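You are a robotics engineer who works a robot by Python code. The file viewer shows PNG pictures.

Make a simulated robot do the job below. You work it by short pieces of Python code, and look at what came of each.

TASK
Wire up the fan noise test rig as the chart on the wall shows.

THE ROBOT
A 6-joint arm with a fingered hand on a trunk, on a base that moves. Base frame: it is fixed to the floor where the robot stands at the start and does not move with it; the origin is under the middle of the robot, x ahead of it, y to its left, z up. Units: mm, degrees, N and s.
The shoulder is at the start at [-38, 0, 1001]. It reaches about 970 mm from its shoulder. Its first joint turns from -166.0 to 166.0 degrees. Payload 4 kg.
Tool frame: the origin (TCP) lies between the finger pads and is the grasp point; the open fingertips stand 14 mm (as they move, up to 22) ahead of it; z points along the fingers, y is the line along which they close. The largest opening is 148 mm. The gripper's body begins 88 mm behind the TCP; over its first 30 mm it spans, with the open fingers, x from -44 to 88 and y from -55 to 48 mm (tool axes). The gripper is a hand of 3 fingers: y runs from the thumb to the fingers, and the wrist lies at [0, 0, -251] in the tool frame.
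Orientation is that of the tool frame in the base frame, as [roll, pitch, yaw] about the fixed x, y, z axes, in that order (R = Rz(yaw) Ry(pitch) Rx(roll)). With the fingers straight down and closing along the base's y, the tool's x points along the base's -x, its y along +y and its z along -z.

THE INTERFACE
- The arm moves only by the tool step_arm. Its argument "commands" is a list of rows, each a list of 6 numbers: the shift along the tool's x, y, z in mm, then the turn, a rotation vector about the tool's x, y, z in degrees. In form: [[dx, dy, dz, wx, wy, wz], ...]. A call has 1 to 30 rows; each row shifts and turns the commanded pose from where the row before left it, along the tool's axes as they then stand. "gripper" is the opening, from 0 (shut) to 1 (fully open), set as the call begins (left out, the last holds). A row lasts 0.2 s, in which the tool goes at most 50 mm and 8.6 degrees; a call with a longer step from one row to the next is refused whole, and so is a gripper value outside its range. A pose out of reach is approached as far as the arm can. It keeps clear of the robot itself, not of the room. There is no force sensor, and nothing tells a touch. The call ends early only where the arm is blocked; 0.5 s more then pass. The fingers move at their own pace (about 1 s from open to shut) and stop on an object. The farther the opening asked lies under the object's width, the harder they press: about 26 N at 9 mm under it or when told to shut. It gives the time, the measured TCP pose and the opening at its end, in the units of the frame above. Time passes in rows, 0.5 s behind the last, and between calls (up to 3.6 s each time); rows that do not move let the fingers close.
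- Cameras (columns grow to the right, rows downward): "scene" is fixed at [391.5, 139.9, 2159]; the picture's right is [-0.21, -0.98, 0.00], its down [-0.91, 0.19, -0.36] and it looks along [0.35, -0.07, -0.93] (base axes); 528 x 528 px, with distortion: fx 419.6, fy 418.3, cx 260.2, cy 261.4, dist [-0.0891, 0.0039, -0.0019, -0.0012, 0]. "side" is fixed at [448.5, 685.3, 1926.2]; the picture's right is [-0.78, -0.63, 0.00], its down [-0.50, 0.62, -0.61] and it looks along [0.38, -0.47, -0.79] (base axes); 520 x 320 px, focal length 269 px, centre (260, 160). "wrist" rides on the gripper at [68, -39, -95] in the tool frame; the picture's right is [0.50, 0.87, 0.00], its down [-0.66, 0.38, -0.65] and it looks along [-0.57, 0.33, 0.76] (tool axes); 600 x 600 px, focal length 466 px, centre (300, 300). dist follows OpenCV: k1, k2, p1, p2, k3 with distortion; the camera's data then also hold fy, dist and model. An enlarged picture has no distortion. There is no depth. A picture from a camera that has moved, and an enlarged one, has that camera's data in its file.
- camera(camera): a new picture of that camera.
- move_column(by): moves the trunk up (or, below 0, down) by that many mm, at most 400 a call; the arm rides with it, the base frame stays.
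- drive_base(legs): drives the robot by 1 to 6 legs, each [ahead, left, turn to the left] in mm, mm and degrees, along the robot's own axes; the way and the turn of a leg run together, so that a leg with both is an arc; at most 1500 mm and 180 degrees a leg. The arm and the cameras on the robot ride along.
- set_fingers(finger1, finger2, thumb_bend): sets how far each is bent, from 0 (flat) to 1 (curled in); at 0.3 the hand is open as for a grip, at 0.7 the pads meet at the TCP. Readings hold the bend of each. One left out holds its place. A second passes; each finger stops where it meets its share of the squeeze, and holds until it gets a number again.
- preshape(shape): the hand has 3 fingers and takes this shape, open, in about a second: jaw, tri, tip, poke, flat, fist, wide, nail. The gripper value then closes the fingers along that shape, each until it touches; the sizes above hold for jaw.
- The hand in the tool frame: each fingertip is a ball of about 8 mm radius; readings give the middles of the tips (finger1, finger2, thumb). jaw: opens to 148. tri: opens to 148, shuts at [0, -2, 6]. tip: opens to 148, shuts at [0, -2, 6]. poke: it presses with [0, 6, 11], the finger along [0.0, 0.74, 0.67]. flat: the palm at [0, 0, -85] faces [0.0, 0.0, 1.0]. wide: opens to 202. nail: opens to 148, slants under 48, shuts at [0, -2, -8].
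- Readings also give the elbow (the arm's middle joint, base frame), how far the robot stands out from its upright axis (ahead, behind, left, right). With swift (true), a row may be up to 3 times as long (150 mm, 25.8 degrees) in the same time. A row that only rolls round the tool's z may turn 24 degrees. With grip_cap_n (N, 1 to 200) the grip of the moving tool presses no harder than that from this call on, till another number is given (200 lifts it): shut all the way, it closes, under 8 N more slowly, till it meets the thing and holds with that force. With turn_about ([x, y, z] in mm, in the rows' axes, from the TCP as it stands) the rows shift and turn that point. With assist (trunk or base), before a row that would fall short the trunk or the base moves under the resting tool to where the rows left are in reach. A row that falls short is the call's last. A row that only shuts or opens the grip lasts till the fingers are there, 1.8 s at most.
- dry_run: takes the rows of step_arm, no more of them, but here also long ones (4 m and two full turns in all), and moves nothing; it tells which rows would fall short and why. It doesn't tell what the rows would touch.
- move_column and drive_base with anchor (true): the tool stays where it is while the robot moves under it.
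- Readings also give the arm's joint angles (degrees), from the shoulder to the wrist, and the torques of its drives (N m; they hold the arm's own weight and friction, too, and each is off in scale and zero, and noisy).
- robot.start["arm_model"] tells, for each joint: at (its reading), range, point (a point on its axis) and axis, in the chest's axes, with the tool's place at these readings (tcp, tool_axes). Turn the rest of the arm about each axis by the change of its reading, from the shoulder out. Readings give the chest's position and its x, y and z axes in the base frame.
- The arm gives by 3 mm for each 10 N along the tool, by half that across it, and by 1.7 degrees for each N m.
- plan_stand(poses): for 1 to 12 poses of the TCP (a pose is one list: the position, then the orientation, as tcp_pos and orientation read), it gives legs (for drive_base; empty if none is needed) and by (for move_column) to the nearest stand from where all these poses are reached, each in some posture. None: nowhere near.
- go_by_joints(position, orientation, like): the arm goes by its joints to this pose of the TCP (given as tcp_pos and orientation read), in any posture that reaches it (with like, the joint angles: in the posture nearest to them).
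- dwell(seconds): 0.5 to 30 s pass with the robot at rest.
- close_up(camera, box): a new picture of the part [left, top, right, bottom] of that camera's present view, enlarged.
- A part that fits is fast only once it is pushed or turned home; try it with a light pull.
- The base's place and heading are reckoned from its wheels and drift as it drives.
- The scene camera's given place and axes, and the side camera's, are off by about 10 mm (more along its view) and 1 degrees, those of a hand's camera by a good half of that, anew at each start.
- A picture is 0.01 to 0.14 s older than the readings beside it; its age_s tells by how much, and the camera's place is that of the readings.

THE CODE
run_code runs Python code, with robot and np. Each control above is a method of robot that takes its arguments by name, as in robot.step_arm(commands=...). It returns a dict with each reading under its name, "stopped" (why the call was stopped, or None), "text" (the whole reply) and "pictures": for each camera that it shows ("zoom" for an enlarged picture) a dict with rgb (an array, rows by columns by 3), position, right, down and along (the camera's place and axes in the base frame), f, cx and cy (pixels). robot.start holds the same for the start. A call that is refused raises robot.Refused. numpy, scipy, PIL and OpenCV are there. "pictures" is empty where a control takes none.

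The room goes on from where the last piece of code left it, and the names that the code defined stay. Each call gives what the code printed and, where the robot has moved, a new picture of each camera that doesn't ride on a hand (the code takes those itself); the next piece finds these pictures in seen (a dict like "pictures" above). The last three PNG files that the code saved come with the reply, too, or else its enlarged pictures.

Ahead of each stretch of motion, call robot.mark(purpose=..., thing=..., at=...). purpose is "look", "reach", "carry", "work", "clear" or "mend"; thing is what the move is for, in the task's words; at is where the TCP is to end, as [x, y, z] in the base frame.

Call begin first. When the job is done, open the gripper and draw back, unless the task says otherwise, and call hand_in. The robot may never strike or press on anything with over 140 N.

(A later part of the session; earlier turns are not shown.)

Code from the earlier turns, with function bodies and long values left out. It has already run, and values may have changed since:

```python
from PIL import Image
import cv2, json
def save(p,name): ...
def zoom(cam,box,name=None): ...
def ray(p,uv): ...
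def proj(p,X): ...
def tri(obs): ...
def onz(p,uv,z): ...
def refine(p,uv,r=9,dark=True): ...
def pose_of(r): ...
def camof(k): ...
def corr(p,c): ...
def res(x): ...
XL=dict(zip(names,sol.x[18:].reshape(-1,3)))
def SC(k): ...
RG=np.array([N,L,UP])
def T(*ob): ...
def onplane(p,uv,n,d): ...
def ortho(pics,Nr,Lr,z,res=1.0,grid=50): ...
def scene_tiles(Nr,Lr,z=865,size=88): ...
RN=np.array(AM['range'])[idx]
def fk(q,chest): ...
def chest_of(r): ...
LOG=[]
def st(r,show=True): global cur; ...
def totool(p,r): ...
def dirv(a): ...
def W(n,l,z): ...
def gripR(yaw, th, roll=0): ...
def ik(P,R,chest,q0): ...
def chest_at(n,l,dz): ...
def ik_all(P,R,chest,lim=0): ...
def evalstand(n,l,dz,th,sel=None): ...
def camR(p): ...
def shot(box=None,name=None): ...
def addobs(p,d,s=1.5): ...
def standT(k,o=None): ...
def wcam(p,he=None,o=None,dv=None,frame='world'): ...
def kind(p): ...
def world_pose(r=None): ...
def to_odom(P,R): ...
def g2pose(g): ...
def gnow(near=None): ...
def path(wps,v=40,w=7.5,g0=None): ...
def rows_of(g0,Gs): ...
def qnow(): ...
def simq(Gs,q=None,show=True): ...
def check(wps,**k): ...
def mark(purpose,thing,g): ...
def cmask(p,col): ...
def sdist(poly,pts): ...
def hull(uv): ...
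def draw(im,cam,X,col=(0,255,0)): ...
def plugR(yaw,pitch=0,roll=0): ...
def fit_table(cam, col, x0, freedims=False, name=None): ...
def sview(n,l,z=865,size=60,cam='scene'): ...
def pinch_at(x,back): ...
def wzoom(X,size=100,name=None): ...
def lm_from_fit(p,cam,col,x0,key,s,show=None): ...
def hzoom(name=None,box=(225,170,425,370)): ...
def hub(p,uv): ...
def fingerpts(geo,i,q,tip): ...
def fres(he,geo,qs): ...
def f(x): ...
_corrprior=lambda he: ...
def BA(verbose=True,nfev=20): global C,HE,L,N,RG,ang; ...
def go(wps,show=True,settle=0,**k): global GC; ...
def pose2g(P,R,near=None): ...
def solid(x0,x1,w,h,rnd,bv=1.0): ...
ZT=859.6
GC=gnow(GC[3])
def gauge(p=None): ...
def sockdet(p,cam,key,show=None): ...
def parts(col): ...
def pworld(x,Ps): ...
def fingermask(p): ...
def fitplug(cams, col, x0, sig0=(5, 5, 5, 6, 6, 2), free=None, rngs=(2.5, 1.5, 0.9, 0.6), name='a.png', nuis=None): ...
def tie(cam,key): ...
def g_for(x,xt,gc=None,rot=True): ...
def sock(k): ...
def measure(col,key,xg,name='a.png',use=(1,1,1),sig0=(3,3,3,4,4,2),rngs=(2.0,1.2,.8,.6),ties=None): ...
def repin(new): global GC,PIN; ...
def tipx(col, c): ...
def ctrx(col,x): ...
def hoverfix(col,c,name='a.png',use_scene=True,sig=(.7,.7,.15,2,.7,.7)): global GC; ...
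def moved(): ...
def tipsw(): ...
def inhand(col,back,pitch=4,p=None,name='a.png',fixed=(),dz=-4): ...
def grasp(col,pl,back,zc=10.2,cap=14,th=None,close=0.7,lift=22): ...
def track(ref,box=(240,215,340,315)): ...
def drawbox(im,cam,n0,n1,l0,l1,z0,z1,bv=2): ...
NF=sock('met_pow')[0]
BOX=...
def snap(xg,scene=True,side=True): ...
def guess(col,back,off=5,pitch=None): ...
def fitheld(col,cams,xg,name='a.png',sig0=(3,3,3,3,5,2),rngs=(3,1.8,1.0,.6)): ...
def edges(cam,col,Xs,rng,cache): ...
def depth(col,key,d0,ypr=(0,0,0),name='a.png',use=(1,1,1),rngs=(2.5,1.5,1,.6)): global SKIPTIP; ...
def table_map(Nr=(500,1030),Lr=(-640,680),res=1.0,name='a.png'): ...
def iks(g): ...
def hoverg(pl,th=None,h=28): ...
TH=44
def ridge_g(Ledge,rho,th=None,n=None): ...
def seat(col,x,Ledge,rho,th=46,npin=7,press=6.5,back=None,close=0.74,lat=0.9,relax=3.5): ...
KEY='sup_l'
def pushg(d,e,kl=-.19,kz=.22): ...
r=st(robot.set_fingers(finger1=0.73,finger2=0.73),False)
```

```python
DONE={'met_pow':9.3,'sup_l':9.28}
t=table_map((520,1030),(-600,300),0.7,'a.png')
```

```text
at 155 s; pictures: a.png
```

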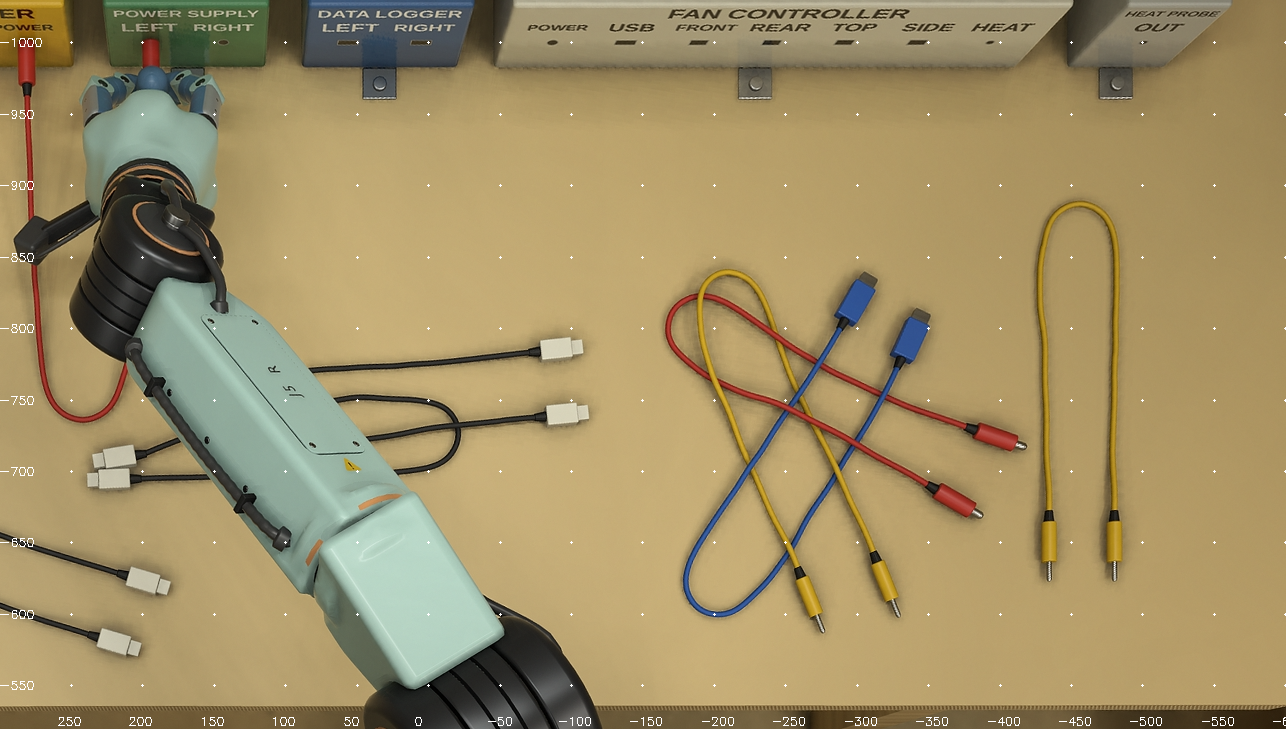

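```python
t=scene_tiles((580,860),(-430,-150),size=60);Image.fromarray(ortho(t,(580,860),(-430,-150),ZT+3,0.25)).save('a.png')
res_={}
ims=[]
for nm,col,c in [('B2a','blue',(818,-299,-27)),('B2b','blue',(792,-337,-25)),('R2a','red',(723,-396,-108)),('R2b','red',(680,-368,-120)),('Y2a','yellow',(650,-433,180)),('Y2b','yellow',(650,-479,180)),('Y1a','yellow',(613,-266,-158)),('Y1b','yellow',(623,-319,-158)),('K4a','white',(785,-89,-87)),('K4b','white',(740,-93,-87))]:
    cam=sview(c[0],c[1],865,36);xx,im=fit_table(cam,col,c,True);res_[nm]=xx;print(nm,xx);ims.append(cv2.resize(im,(360,360)))
Image.fromarray(np.vstack([np.hstack(ims[:5]),np.hstack(ims[5:])])).save('b.png')
```

```text
B2a [ 818.05 -298.38  -29.95   26.77   14.81]
B2b [ 791.77 -337.06  -24.53   26.87   14.27]
R2a [ 723.98 -396.17 -108.9    28.15   11.67]
R2b [ 679.69 -367.5  -120.22   27.96   11.66]
Y2a [ 651.06 -433.9   180.2    28.08    9.88]
Y2b [ 650.88 -479.68  180.25   28.13    9.93]
Y1a [ 612.38 -264.83 -158.06   28.35    6.49]
Y1b [ 623.18 -317.89 -158.22   28.27    6.57]
K4a [786.31 -92.93 -84.36  27.96  12.9 ]
K4b [740.8  -96.99 -85.07  27.87  12.56]
at 155 s; pictures: a.png, b.png
```

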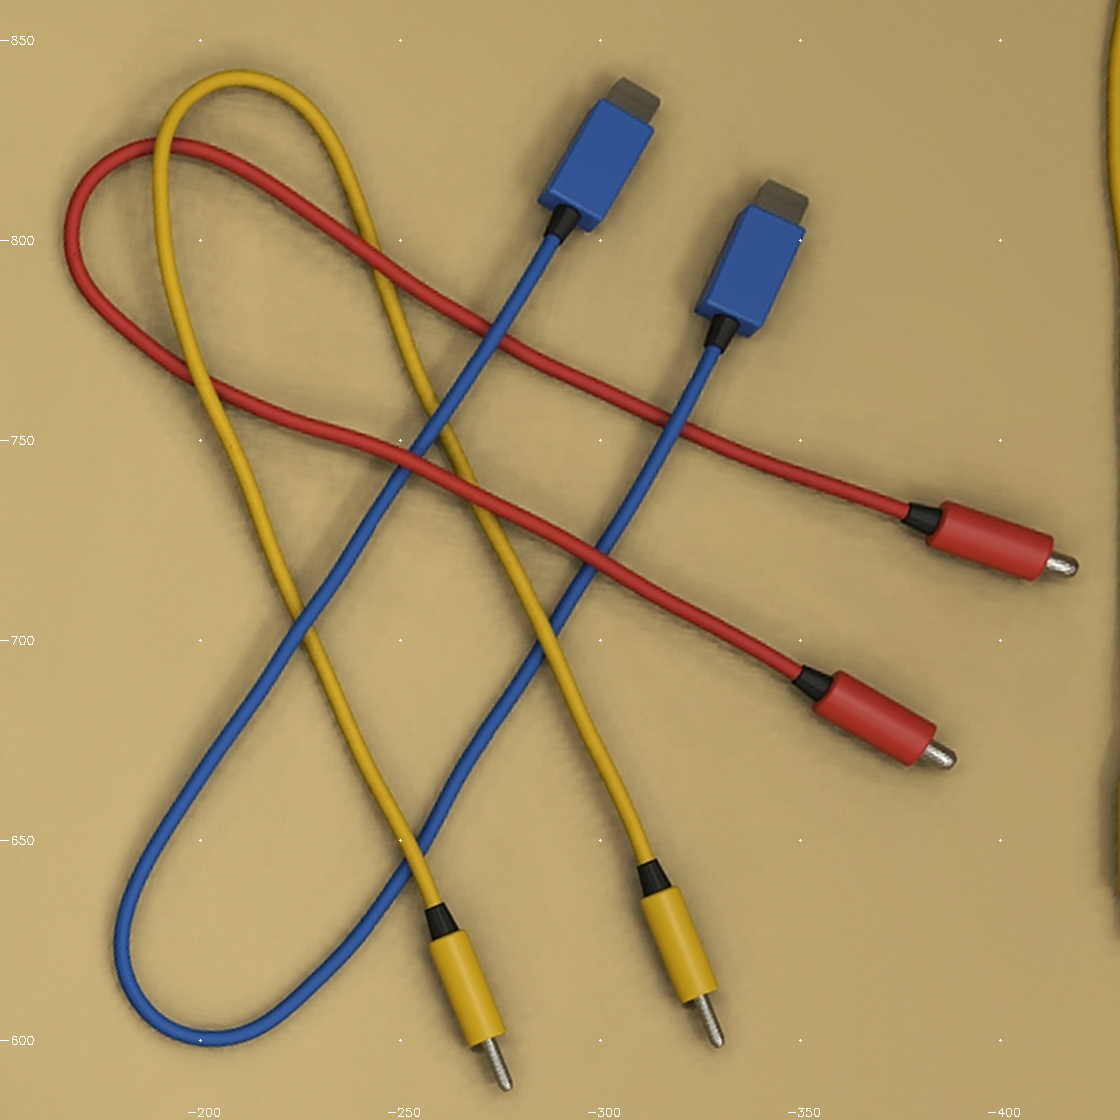

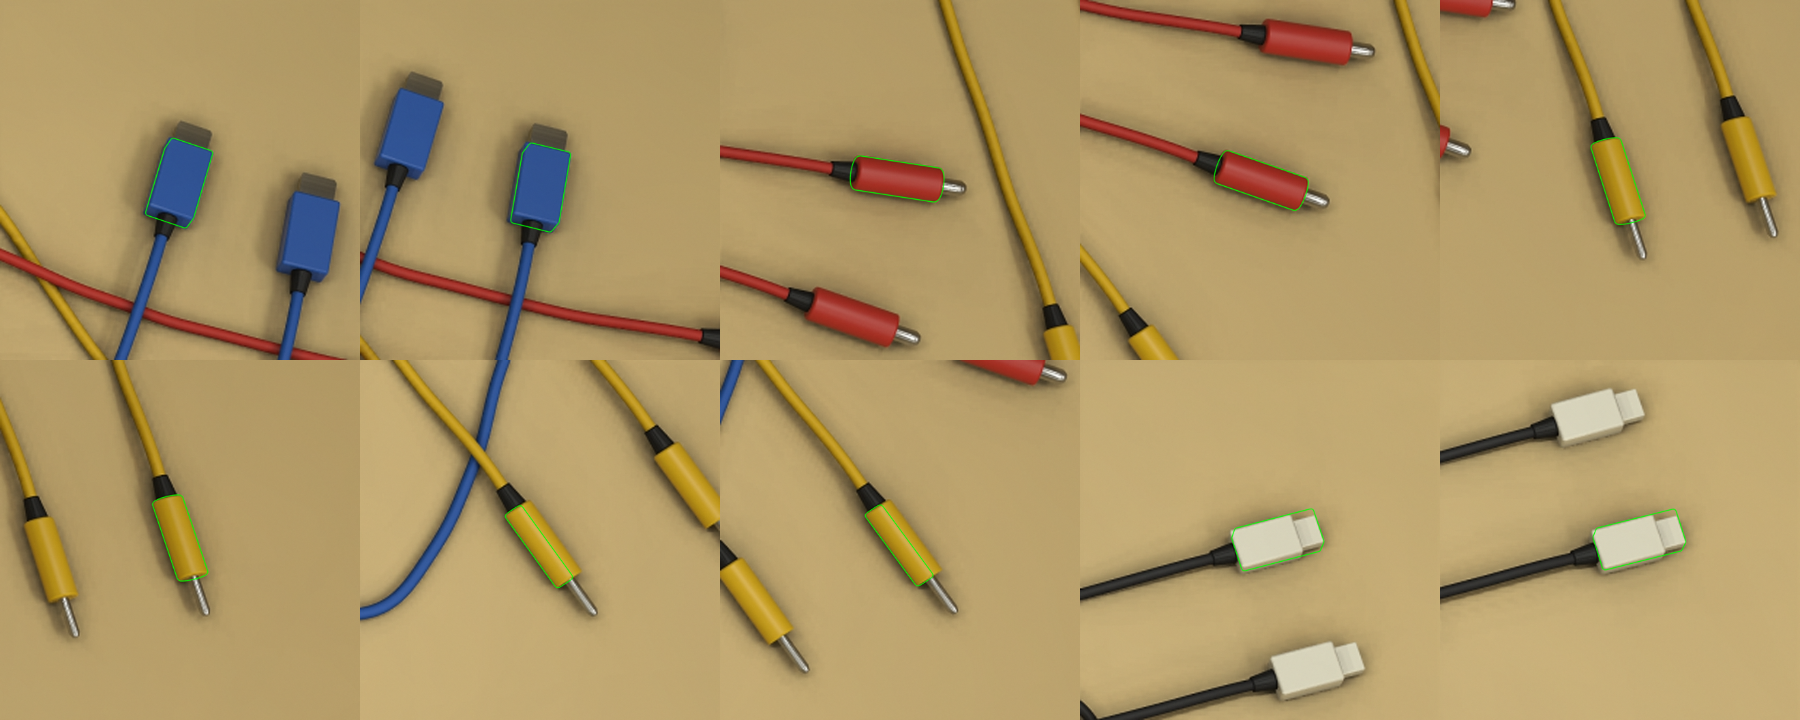

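```python
a=sview(1010,-20,960,90);b=sview(1010,-20,960,70,'side')
Image.fromarray(np.hstack([cv2.resize(a['rgb'],(800,800)),cv2.resize(b['rgb'],(1300,800))])).save('a.png')
print(BOX); print({k:(RG@v).round(1).tolist() for k,v in XL.items()})
pl=res_['R2b'][:3];print(iks(hoverg(pl)),qnow())
```

```text
{'mic': (np.float64(473.0407525125869), 70), 'met': (np.float64(328.8783006559658), 160), 'sup': (np.float64(168.78709502512268), 110), 'log': (np.float64(34.40528386769067), 110), 'con': (np.float64(-228.67313353010027), 360), 'heat': (np.float64(-482.6084460323343), 70)}
{'mic_out': [984.4, 472.9, 899.7], 'met_mic': [984.4, 378.2, 899.7], 'met_usb': [984.4, 328.6, 899.7], 'met_pow': [984.4, 278.7, 899.7], 'sup_l': [984.4, 193.8, 899.7], 'sup_r': [984.4, 143.9, 899.6], 'log_l': [984.4, 59.3, 899.6], 'log_r': [984.4, 9.4, 899.6], 'c_pow': [984.4, -80.5, 899.7], 'c_usb': [984.4, -129.5, 899.6], 'c_front': [984.4, -179.4, 899.7], 'c_rear': [984.4, -229.2, 899.6], 'c_top': [984.3, -279.4, 899.5], 'c_side': [984.4, -328.5, 899.7], 'c_heat': [984.3, -377.8, 899.6], 'heat_out': [984.4, -482.4, 899.6], 'b_mic': [972.9, 473.0, 862.8], 'b_met': [973.1, 328.9, 862.8], 'b_sup': [972.9, 168.8, 862.7], 'b_log': [972.8, 34.4, 862.7], 'b_con': [973.3, -228.7, 862.7], 'b_heat': [973.2, -482.6, 862.7], 'f_brown': [1019.3, -134.3, 990.9], 'f_white': [1019.3, -252.8, 991.0], 'f_green': [1019.3, -372.6, 991.0], 'f_grey': [1019.3, -15.5, 991.0], 'pA': [741.4, 222.2, 868.9], 'pB': [695.5, 219.8, 869.1], 'pC': [623.0, 199.6, 868.9], 'pD': [580.3, 220.1, 868.9], 'pE': [645.3, 543.2, 870.0], 'pF': [579.7, 545.9, 869.6], 'pG': [675.4, 625.7, 868.9], 'pH': [738.9, -92.4, 868.9], 'pI': [784.3, -88.5, 868.9], 'r1a': [620.2, -127.1, 865.8], 'r1b': [574.5, -122.2, 865.8], 'r2a': [723.8, -396.2, 865.7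], 'r2b': [679.5, -367.4, 865.7], 'y1a': [612.8, -265.7, 864.9], 'y1b': [623.8, -318.9, 864.8], 'r1c': [631.0, -130.4, 866.3]}
[[9, 20, 87, -39, 81, 125], [9, 20, 87, 141, -81, -55]] [-32.6  31.1  70.  -53.3  35.4  65.3]
at 155 s; pictures: none, as the robot has not moved
```

View a.png

```text
The path a.png is not an absolute path, it should start with `/`. Maybe you meant /a.png?
```

```python
Image.fromarray(np.hstack([cv2.resize(a['rgb'],(800,800)),cv2.resize(b['rgb'],(1300,800))])).save('c.png')
import os;print(os.getcwd())
```

```text
/workdir/runs/start0
at 155 s; pictures: none, as the robot has not moved
```

View /workdir/runs/start0/c.png

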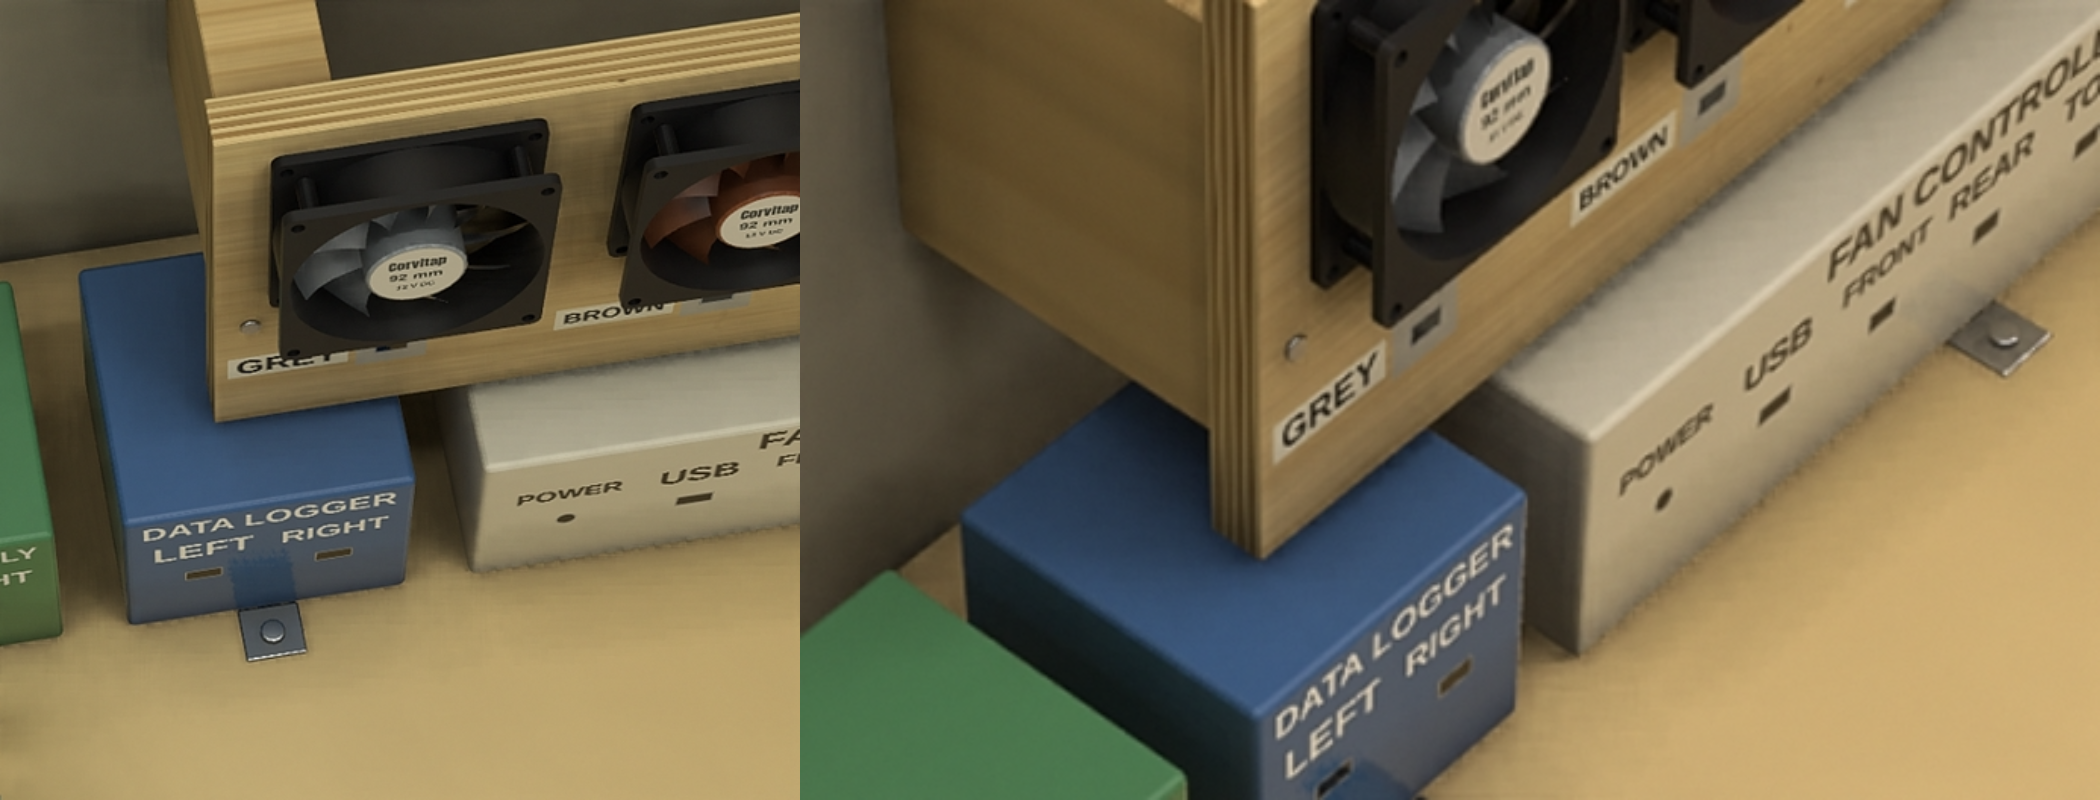

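```python
for nm,g in [('logR',(987,-20,957,0,46,20)),('conL',(987,-49,957,0,46,-20)),('c_pow',(950,-80,902,0,46,0)),('c_pow44',(950,-80,902,0,42,0)),('c_pow52',(950,-80,902,0,52,0)),('c_usb',(950,-130,902,0,46,0)),('c_front',(950,-179,902,0,46,0)),('c_rear',(950,-229,902,0,46,0)),('c_top',(950,-279,902,0,46,0)),('c_heat',(950,-378,902,0,46,0)),('heat',(950,-482,902,0,46,0)),('log_r',(950,10,902,0,46,0)),('f_grey',(995,-15,993,0,48,0)),('f_brown',(995,-134,993,0,48,0)),('f_white',(995,-252,993,0,48,0)),('f_green',(995,-372,993,0,48,0))]: print(nm,iks(np.array(g,float)))
print(RN)
wps=[GC+[-18,0,26,0,0,0],(860,60,990,-30,42,0),(740,-250,960,-100,42,0),hoverg(pl)]
check(wps,g0=GC,v=45)
```

```text
logR [[-4, 19, 79, 28, 23, -9], [-4, 19, 79, -152, -23, 171]]
conL [[-14, 22, 76, -50, 35, 37], [-14, 22, 76, 130, -35, -143]]
c_pow [[-4, 16, 92, -16, 13, 18], [-4, 16, 92, 164, -13, -162]]
c_pow44 [[-4, 17, 88, -10, 20, 12]]
c_pow52 [[-4, 15, 97, -62, 4, 64], [-4, 15, 98, 118, -4, -116]]
c_usb [[2, 16, 92, 7, 12, -8]]
c_front [[7, 17, 92, 27, 14, -31], [7, 17, 92, -153, -14, 149]]
c_rear [[13, 18, 89, 40, 18, -46], [13, 18, 90, -140, -18, 134]]
c_top [[19, 20, 86, 47, 22, -55], [19, 20, 86, -133, -22, 125]]
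c_heat [[29, 27, 76, 52, 32, -63], [29, 27, 76, -128, -32, 117]]
heat [[37, 37, 59, 50, 43, -63], [37, 37, 59, -130, -43, 117]]
log_r [[-15, 18, 89, -42, 19, 48], [-15, 18, 89, 138, -19, -132]]
f_grey [[-12, 20, 72, -21, 29, 24], [-12, 20, 72, 159, -29, -156]]
f_brown [[2, 18, 75, 4, 26, -5]]
f_white [[15, 21, 70, 27, 31, -31], [15, 21, 70, -153, -31, 149]]
f_green [[27, 30, 56, 37, 42, -43], [27, 30, 56, -143, -42, 137]]
[[-164.  164.]
 [ -84.  118.]
 [   2.  147.]
 [-164.  164.]
 [-115.  115.]
 [-172.  172.]]
n 20 end q [  9.  20.  87. -39.  81. 125.] min [-36.  12.  72. -53.  37.  65.] max [  9.  28.  87. -39.  84. 125.] step [5. 5. 4. 2. 7. 5.] err 0.0
every row is in reach
fingertips at the last pose, as now bent (base frame): [[680.0, -392.0, 884.0], [667.0, -385.0, 885.0], [680.0, -378.0, 935.0]]
at 155 s; pictures: scene, side
```

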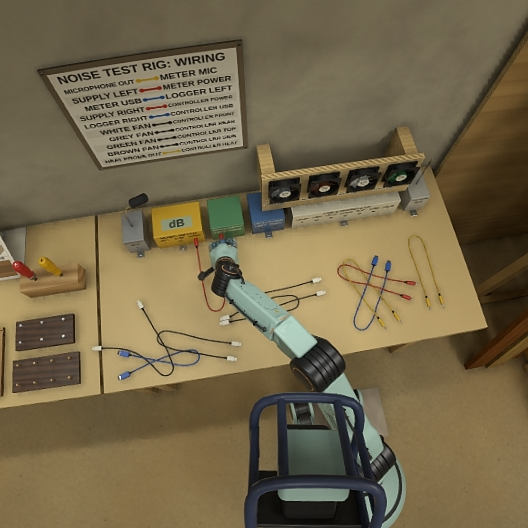

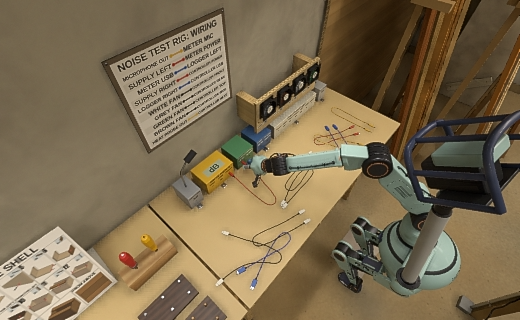

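```python
mark('clear','red cable plug in SUPPLY LEFT',GC+[-18,0,26,0,0,0])
r=st(robot.set_fingers(finger1=0.625,finger2=0.625),False)
mark('reach','second red cable plug',hoverg(pl))
go(wps,cmd=True,v=45,settle=1)
pl=hoverfix('red',pl)
```

```text
t 160.9 g [ 684.61 -355.12  886.94 -120.73   43.7     0.2 ] err [-3.14 -1.45 -0.66 -0.51 -0.3   0.2 ] q [  9.1  20.2  86.8 -38.7  80.9 124.9] tips [[20.0, 10.4, 6.2], [-20.8, 10.9, 6.5]]
plug [ 679.95 -367.16 -120.23] 5.964399576984192 [-0.03  0.08] shift [1.27 1.74 0.25] true-cmd [-1.87  0.28 -0.41 -0.51 -0.3   0.2 ]
at 161 s; pictures: scene, side, a.png
```

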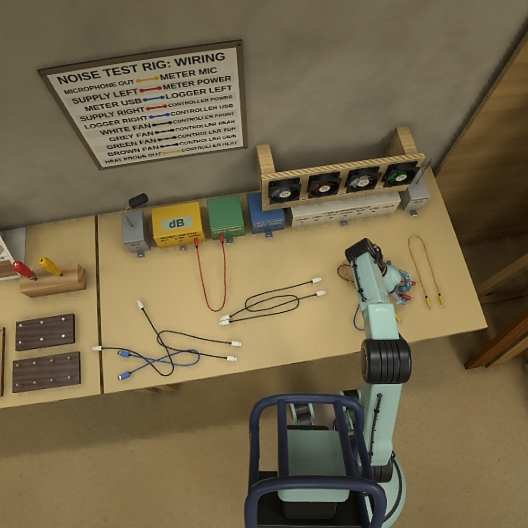

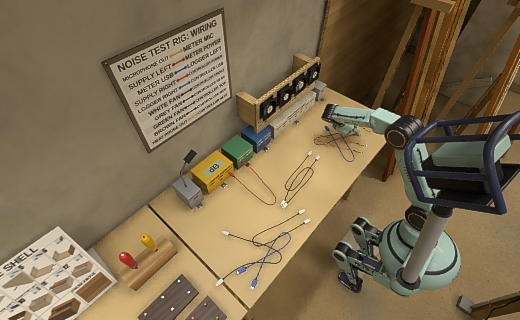

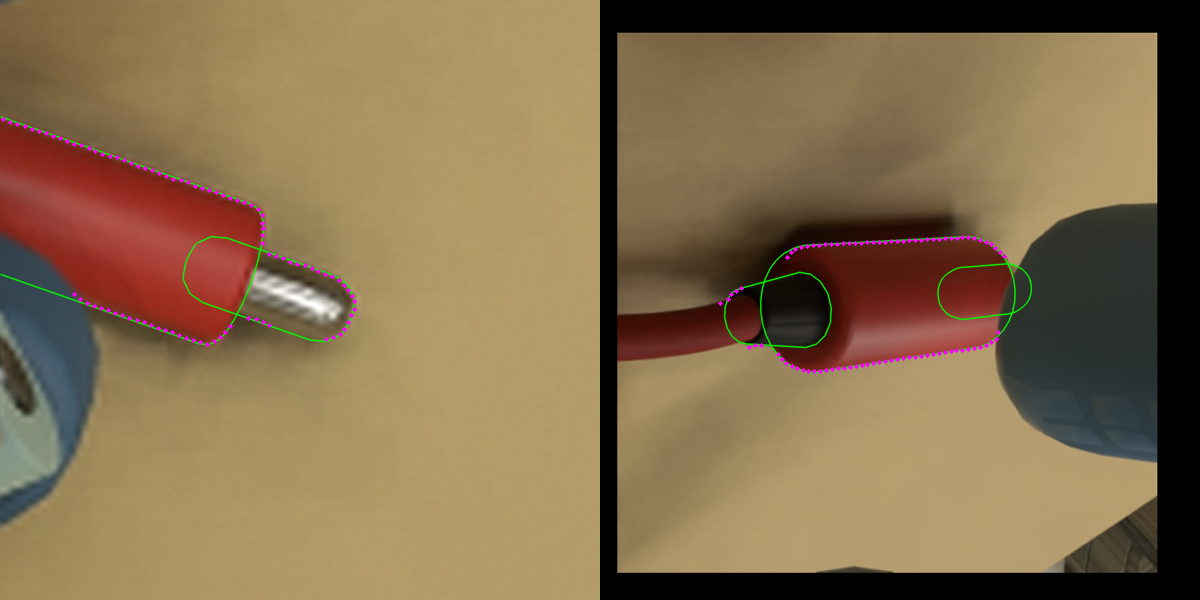

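```python
mark('reach','second red cable plug',(*pinch_at(pl,7.5),ZT+10,pl[2],TH,0))
grasp('red',pl,7.5,zc=10,cap=10)
LE=-20.6;gr=ridge_g(LE,20,n=NF-3)
wps=[GC+[0,0,22,0,0,0],(745,-285,945,-85,42,0),(890,-90,975,-20,42,10),gr]
simq(path(wps,g0=GC,v=35,w=6.5)[1]) if False else None
mark('carry','second red cable plug',gr)
go(wps,cmd=True,v=35,w=6.5,settle=1)
xg=guess('red',7.5);cams=snap(xg);x=fitheld('red',cams,xg)
```

```text
t 161.9 g [ 683.09 -362.02  870.44 -120.63   43.7     0.2 ] err [-0.64 -1.35  0.84 -0.4  -0.3   0.2 ] q [  9.8  21.3  88.1 -39.2  78.6 125.8] tips [[20.0, 10.4, 6.2], [-20.8, 10.9, 6.5]]
closed [0.66, 0.66, 1.0] [[11.7, 7.2, 6.6], [-13.1, 7.9, 8.7]] [-0.28 -0.43  2.06 -0.4  -0.2   0.3 ]
t 168.4 g [982.41 -26.39 974.4   -0.33  43.1   20.  ] err [ 0.99 -1.79  2.8  -0.33  0.1  -0.  ] q [-3.3 19.  75.3 24.1 29.4 -5.5] tips [[6.0, 4.3, 6.1], [-9.0, 4.1, 8.1]]
tip [1010.26  -27.19  969.31] ypr [-1.7   5.04 19.99] sd [0.4  0.55 0.74] shift [0. 0. 0.] 
 fingers in plug frame (from rear, left, up) [7.38 8.57 5.04] [ 8.33 -6.44  3.32]
at 168 s; pictures: scene, side, a.png
```

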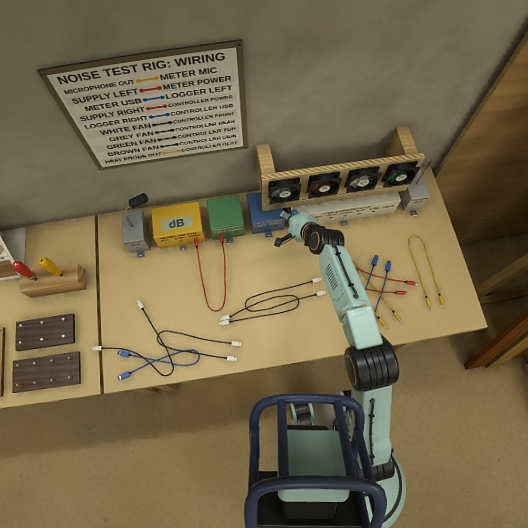

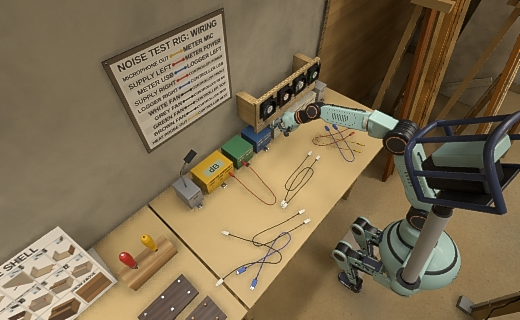

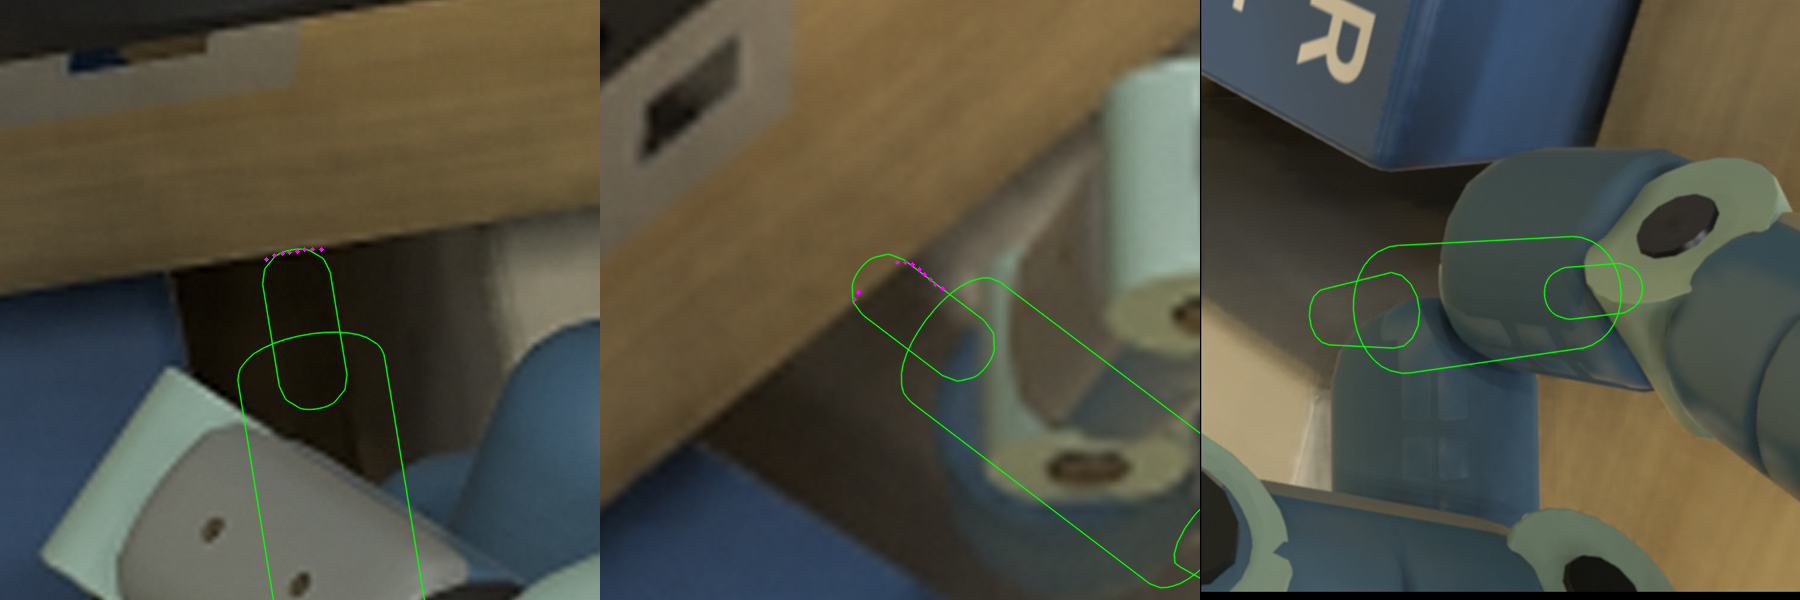

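```python
cam=sview(680,-367,865,40);xx,im=fit_table(cam,'red',pl);print(xx,pl);Image.fromarray(im).save('a.png')
for r in LOG[-6:]:
    P,R=world_pose(r);g=pose2g(P,R,0);tw=(np.array(r['fingertips'])[:2]@R.T+P)@RG.T
    print(r['time'],g.round(1),r['bend'],np.array(r['fingertips'])[:2].round(1).tolist(),'mid',tw.mean(0).round(1))
print('--- all table closings')
for i,r in enumerate(LOG):
    if r['time']<20: continue
    P,R=world_pose(r);g=pose2g(P,R,0);tw=(np.array(r['fingertips'])[:2]@R.T+P)@RG.T
    if g[2]<900 and r['time']<70: print(r['time'],g.round(1),r['bend'],np.array(r['fingertips'])[:2].round(1).tolist(),'mid',tw.mean(0).round(1))
```

```text
[ 686.38 -351.3  -100.78] [ 679.95 -367.16 -120.23]
155.2 [955.4 191.6 901.1  -0.2  47.    0.3] [0.71, 0.71, 1.0] [[7.6, 0.7, 4.2], [-7.0, 3.3, 4.5]] mid [950.5 192.  898.2]
156.2 [952.6 193.3 903.   -0.2  47.2   0.3] [0.62, 0.62, 1.0] [[19.9, 11.2, 5.1], [-20.6, 10.5, 5.3]] mid [954.2 192.9 906. ]
160.9 [ 684.6 -355.1  886.9 -120.7   43.7    0.2] [0.62, 0.62, 1.0] [[20.0, 10.4, 6.2], [-20.8, 10.9, 6.5]] mid [ 683.  -357.1  888.9]
161.9 [ 683.1 -362.   870.4 -120.6   43.7    0.2] [0.62, 0.62, 1.0] [[20.0, 10.4, 6.2], [-20.8, 10.9, 6.5]] mid [ 681.5 -364.   872.4]
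163.3 [ 683.4 -361.1  871.7 -120.6   43.8    0.3] [0.66, 0.66, 1.0] [[11.7, 7.2, 6.6], [-13.1, 7.9, 8.7]] mid [ 682.2 -361.8  870.5]
168.4 [982.4 -26.4 974.4  -0.3  43.1  20. ] [0.7, 0.68, 1.0] [[6.0, 4.3, 6.1], [-9.0, 4.1, 8.1]] mid [980.8 -26.7 971. ]
--- all table closings
20.8 [ 630.7 -121.   877.4   85.7  -45.    -0.3] [0.63, 0.63, 1.0] [[17.6, 9.8, 6.1], [-17.8, 10.4, 5.5]] mid [ 631.  -119.   875.7]
21.9 [ 631.5 -121.3  869.3   85.5  -44.9    0.2] [0.64, 0.64, 1.0] [[17.5, 9.5, 4.2], [-18.4, 8.5, 4.9]] mid [ 632.1 -119.3  869.2]
23.2 [ 631.  -121.3  867.1   85.8  -45.     0.2] [0.67, 0.67, 1.0] [[12.7, 5.3, 5.5], [-12.9, 6.0, 5.8]] mid [ 631.1 -122.3  868.6]
24.8 [ 632.1 -120.9  892.2   85.8  -45.     0.2] [0.66, 0.66, 1.0] [[13.0, 7.1, 6.1], [-13.2, 8.2, 6.5]] mid [ 632.2 -121.   891.8]
26.0 [ 632.1 -120.9  892.1   85.8  -45.     0.2] [0.63, 0.63, 1.0] [[18.4, 11.1, 6.1], [-18.0, 10.1, 6.4]] mid [ 632.1 -118.9  889.7]
27.3 [ 631.5 -123.3  868.6   84.7  -44.9   -0.5] [0.64, 0.64, 1.0] [[17.7, 8.8, 5.3], [-18.0, 8.1, 4.4]] mid [ 631.8 -121.9  868.7]
28.2 [ 630.2 -123.5  869.7   84.7  -44.9   -0.4] [0.67, 0.66, 1.0] [[12.8, 8.4, 5.6], [-13.1, 8.5, 4.6]] mid [ 630.5 -122.2  869.6]
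29.0 [ 630.2 -123.5  869.8   84.7  -44.9   -0.4] [0.67, 0.66, 1.0] [[12.8, 8.4, 5.6], [-13.1, 8.5, 4.6]] mid [ 630.5 -122.2  869.7]
29.6 [ 630.2 -123.5  869.8   84.7  -44.9   -0.4] [0.67, 0.66, 1.0] [[12.8, 8.4, 5.6], [-13.1, 8.5, 4.6]] mid [ 630.5 -122.2  869.7]
30.2 [ 630.2 -123.5  869.8   84.7  -44.9   -0.4] [0.67, 0.66, 1.0] [[12.8, 8.4, 5.6], [-13.1, 8.5, 4.6]] mid [ 630.5 -122.2  869.7]
31.7 [ 631.3 -123.1  880.9   84.7  -44.9   -0.4] [0.65, 0.65, 1.0] [[11.5, 12.7, 7.2], [-12.5, 12.1, 6.8]] mid [ 632.  -120.4  876.7]
32.6 [ 631.3 -123.1  880.8   84.7  -44.9   -0.4] [0.63, 0.63, 1.0] [[18.7, 10.7, 6.0], [-17.8, 9.7, 5.6]] mid [ 631.  -121.1  879. ]
36.4 [ 631.7 -124.1  868.6  -94.2   44.7   -0. ] [0.63, 0.63, 1.0] [[18.7, 10.7, 6.0], [-17.8, 9.7, 5.6]] mid [ 632.  -125.9  870.7]
36.8 [ 631.3 -123.5  867.6  -94.1   44.7    0. ] [0.63, 0.63, 1.0] [[18.7, 10.7, 6.0], [-17.8, 9.7, 5.6]] mid [ 631.6 -125.3  869.7]
37.5 [ 631.1 -123.2  867.2  -94.1   44.7    0. ] [0.63, 0.63, 1.0] [[18.7, 10.7, 6.0], [-18.8, 11.3, 6.8]] mid [ 630.9 -125.9  869.4]
38.2 [ 630.  -124.7  870.2  -94.    44.6    0.2] [0.63, 0.63, 1.0] [[17.4, 9.5, 6.2], [-18.3, 10.0, 6.3]] mid [ 629.5 -126.5  871.6]
39.5 [ 630.1 -124.7  871.7  -94.1   44.9    0.1] [0.65, 0.66, 1.0] [[11.4, 6.7, 9.1], [-11.1, 7.0, 9.0]] mid [ 630.2 -126.4  869.1]
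41.0 [ 630.3 -125.5  889.8  -94.1   44.8    0.3] [0.66, 0.66, 1.0] [[11.0, 3.8, 10.0], [-11.6, 3.1, 9.0]] mid [ 630.  -125.1  884.5]
56.8 [943.4 255.8 877.1  25.6  35.2   0.1] [0.68, 0.68, 1.0] [[17.8, 10.5, -8.4], [-17.6, 11.2, -7.8]] mid [938.5 253.6 890.6]
57.7 [949.5 260.7 858.3  25.6  35.2   0.1] [0.68, 0.68, 1.0] [[17.8, 10.5, -8.4], [-17.6, 11.2, -7.8]] mid [944.6 258.4 871.8]
58.4 [948.5 258.5 857.6  25.6  35.2   0.1] [0.68, 0.68, 1.0] [[17.8, 10.5, -8.4], [-17.6, 11.2, -7.8]] mid [943.6 256.2 871.1]
59.1 [948.8 261.  856.7  25.6  35.2   0.1] [0.68, 0.68, 1.0] [[17.8, 10.5, -8.4], [-17.6, 11.2, -7.8]] mid [943.9 258.8 870.2]
59.7 [948.7 260.9 856.4  25.6  35.2   0.1] [0.68, 0.68, 1.0] [[17.8, 10.5, -8.4], [-17.6, 11.2, -7.8]] mid [943.8 258.7 869.9]
60.5 [948.6 258.6 856.5  25.6  35.3   0.1] [0.68, 0.68, 1.0] [[18.0, 12.4, -8.2], [-17.7, 11.5, -8.3]] mid [944.4 256.7 870.7]
61.3 [947.6 258.6 856.7  25.6  35.2   0.1] [0.68, 0.68, 1.0] [[17.1, 11.8, -7.5], [-18.0, 10.7, -8.0]] mid [943.4 256.1 870.1]
62.6 [946.1 260.1 863.8  25.7  35.6   0. ] [0.71, 0.71, 1.0] [[12.2, 6.6, -2.8], [-12.0, 6.3, -2.5]] mid [940.8 257.6 870.2]
63.7 [948.2 258.7 874.6  25.7  35.2   0.1] [0.7, 0.7, 1.0] [[10.5, 5.1, 0.4], [-11.2, 4.6, 0.1]] mid [943.4 256.  877.8]
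64.4 [949.5 259.6 870.7  25.7  35.2   0.1] [0.7, 0.7, 1.0] [[11.6, 5.5, 1.3], [-10.7, 3.8, 1.4]] mid [944.8 257.8 872.9]
65.7 [949.5 259.6 870.7  25.7  35.2   0.1] [0.63, 0.62, 1.0] [[19.2, 10.7, 5.5], [-19.8, 10.7, 5.5]] mid [951.7 260.3 873. ]
66.7 [932.9 253.3 887.4  25.2  48.3   0.3] [0.62, 0.62, 1.0] [[20.8, 12.5, 5.1], [-19.2, 12.4, 5.9]] mid [935.2 255.3 891.4]
67.5 [940.8 256.4 869.3  23.7  48.2   0.3] [0.62, 0.62, 1.0] [[20.8, 12.5, 5.1], [-19.2, 12.4, 5.9]] mid [943.2 258.3 873.3]
68.8 [939.9 255.2 871.4  23.7  48.4   0.2] [0.65, 0.66, 1.0] [[12.5, 6.6, 9.5], [-11.5, 7.4, 9.4]] mid [941.8 256.6 868.8]
at 168 s; pictures: a.png
```

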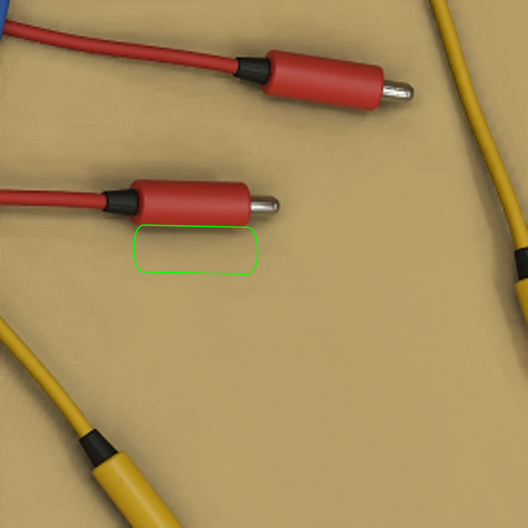

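```python
cam=sview(698,-350,865,36);pl,im=fit_table(cam,'red',(699,-351,-103));print(pl);Image.fromarray(im).save('b.png')
mark('mend','second red cable plug',hoverg(pl))
r=st(robot.set_fingers(finger1=0.642,finger2=0.642),False)
wps=[(930,-60,980,-12,42,12),(790,-250,945,-75,42,0),hoverg(pl)]
go(wps,cmd=True,v=45,settle=1,grip_cap_n=6)
pl=hoverfix('red',pl)
```

```text
[ 698.22 -353.23 -101.13]
t 173.4 g [ 699.96 -338.29  887.44 -101.43   43.7     0.  ] err [-1.35 -0.76 -0.16 -0.3  -0.3   0.  ] q [  5.3  13.8  97.6 -45.9  68.9 118.3] tips [[16.6, 9.1, 5.4], [-16.9, 10.6, 6.3]]
plug [ 697.84 -352.8  -100.25] 5.967928691737143 [-2.26  0.  ] shift [ 0.65  1.98 -0.31] true-cmd [-0.7   1.22 -0.47 -0.3  -0.3   0.  ]
at 173 s; pictures: scene, side, b.png, a.png
```

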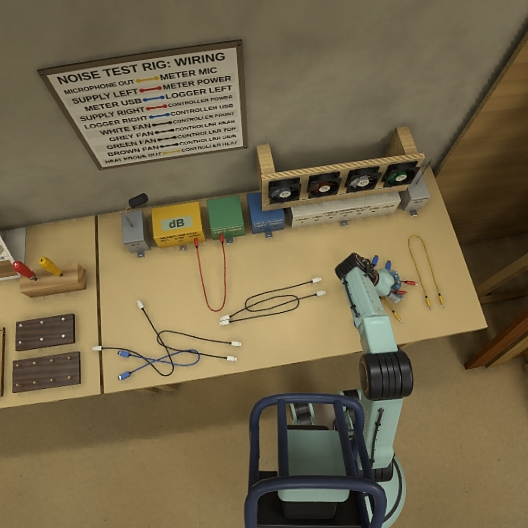

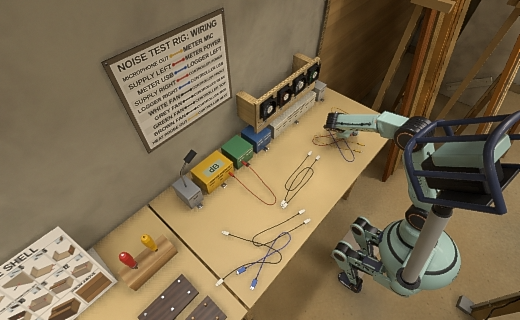

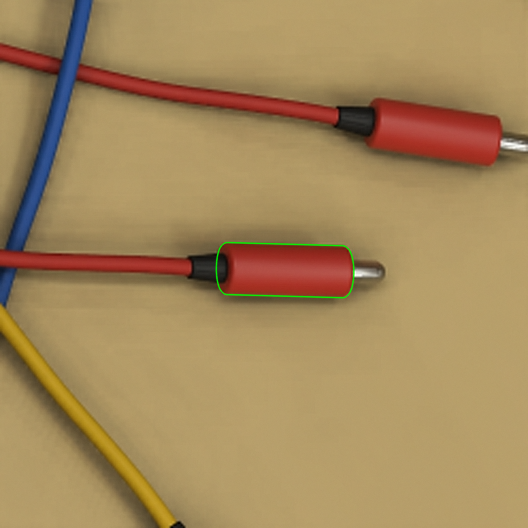

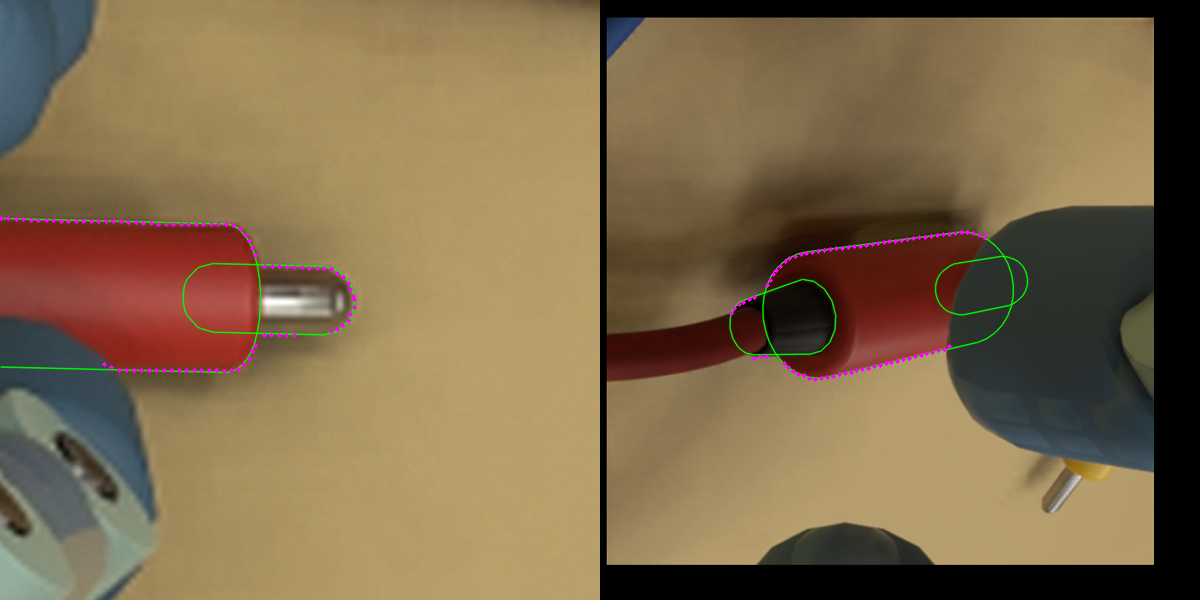

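```python
mark('reach','second red cable plug',(*pinch_at(pl,7.5),ZT+9,pl[2],TH,0))
grasp('red',pl,7,zc=8.6,cap=6);print(tipsw().mean(0)[2]-ZT)
go([GC+[0,0,16,0,0,0]],cmd=True,v=7)
xg=guess('red',7,off=4);cams=snap(xg);x=fitheld('red',cams,xg)
```

```text
t 174.4 g [ 700.3  -347.33  869.33 -100.43   43.6    -0.1 ] err [ 1.21 -1.42  1.13 -0.18 -0.4  -0.1 ] q [  6.4  14.9  99.2 -47.3  65.7 119.2] tips [[16.6, 9.1, 5.4], [-16.9, 10.6, 6.3]]
closed [0.65, 0.66, 1.0] [[13.4, 8.1, 8.0], [-12.4, 8.3, 6.8]] [ 0.65 -2.15  3.14 -0.18 -0.3  -0.  ]
11.215278891099501
t 176.9 g [ 699.51 -347.47  884.13 -100.43   43.6    -0.1 ] err [ 0.42 -1.56 -0.07 -0.18 -0.4  -0.1 ] q [  6.5  13.7  98.3 -46.6  67.1 117.4] tips [[13.0, 5.2, 6.6], [-13.1, 5.3, 7.0]]
tip [ 694.31 -374.8   880.9 ] ypr [-98.08   8.19  -0.01] sd [0.19 0.37 0.52] shift [-0.22  0.23  0.24] 
 fingers in plug frame (from rear, left, up) [ 8.89 14.09  5.5 ] [  8.15 -12.     5.42]
at 177 s; pictures: scene, side, a.png
```

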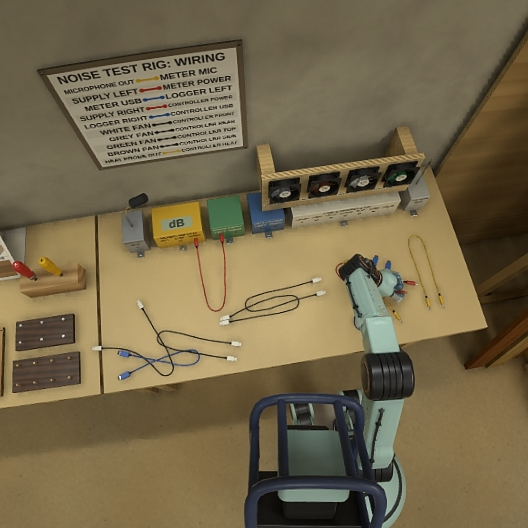

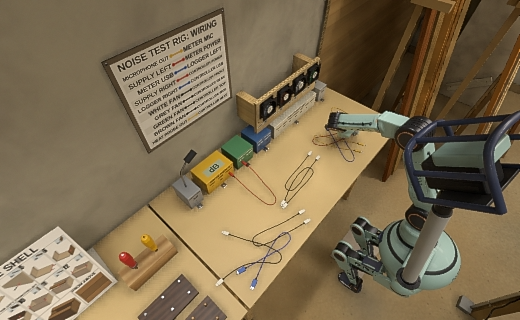

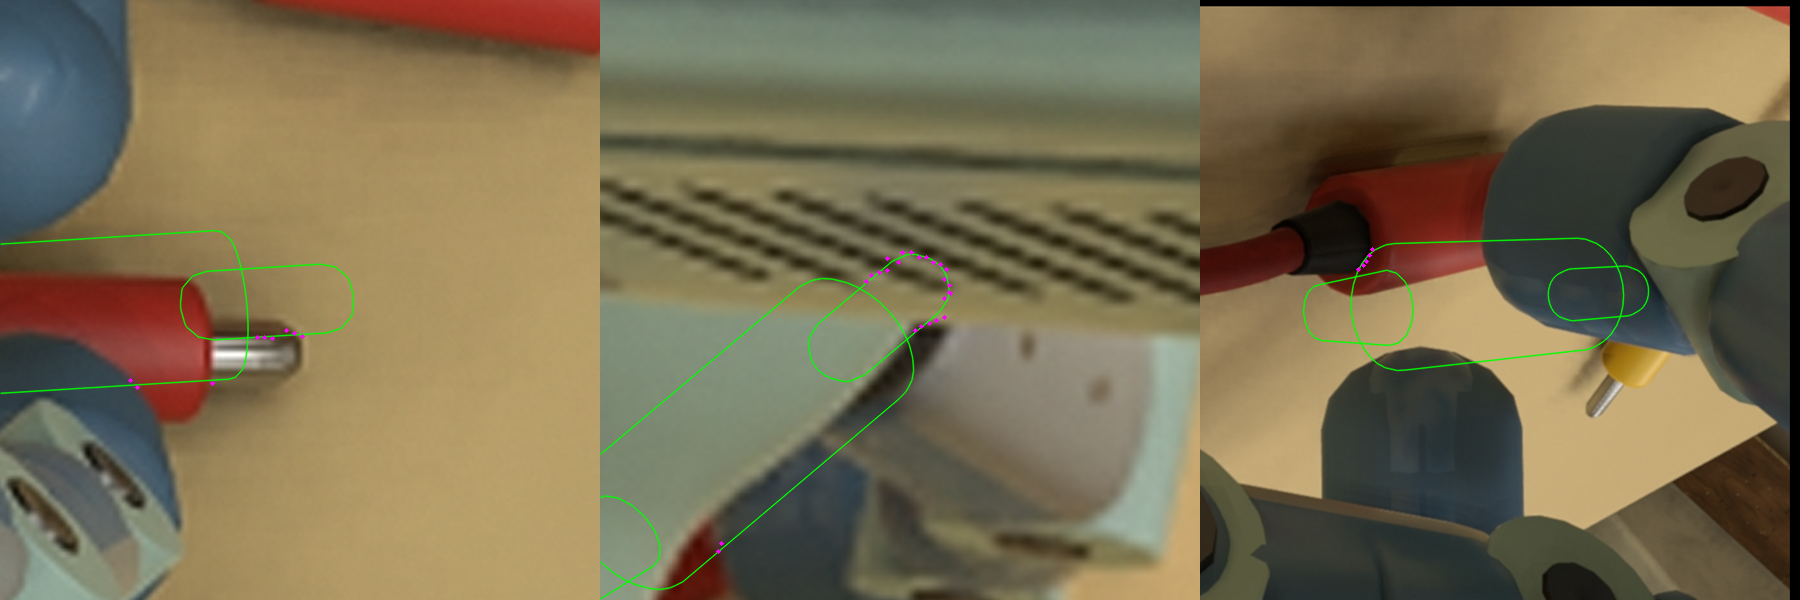

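```python
p=shot([150,100,550,500]);im=p['rgb'].copy();c=wcam(p,frame='tool')
for tp in np.array(cur['fingertips']):
    uv=proj(c,tp);d=(tp-c['position'])@c['along'];cv2.circle(im,tuple(uv.round().astype(int).tolist()),int(8*c['f']/d),(255,0,0),1);cv2.circle(im,tuple(uv.round().astype(int).tolist()),2,(255,0,0),-1)
p2=shot()
Image.fromarray(np.hstack([cv2.resize(im,(900,900)),cv2.resize(p2['rgb'],(900,900))])).save('a.png')
a=sview(698,-345,890,60);Image.fromarray(a['rgb']).save('b.png')
print(cur['text'])
```

```text
time: 176.9
tcp_pos: [687.3, -377.5, 883.3]
orientation: [136.4, 0.1, -13.5]
width: 37.5
shape: fingers
bend: [0.66, 0.66, 1.0]
fingertips: [[13.0, 5.2, 6.6], [-13.1, 5.3, 7.0], [0.0, 27.5, -39.0]]
joint angles: [6.5, 13.7, 0.0, 98.3, -46.6, 67.1, 117.4]
joint torques: [1.76, -17.84, 0.52, -6.44, -0.55, 0.35, 0.1]
elbow: [426.5, -154.3, 1232.7]
joints allow a turn about the tool's z of: [50.0, -290.0]
trunk travel left (down, up): [-70.0, 247.0]
robot x, y, heading: [255.7, -128.2, -3.1]
stands out: [561.0, 316.0, 348.0, 260.0]
chest position: [198.5, -126.8, 923.0]
chest axes: [[0.9719, -0.0573, -0.2285], [0.0589, 0.9983, 0.0], [0.2281, -0.0135, 0.9735]]
at 177 s; pictures: a.png, b.png
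```

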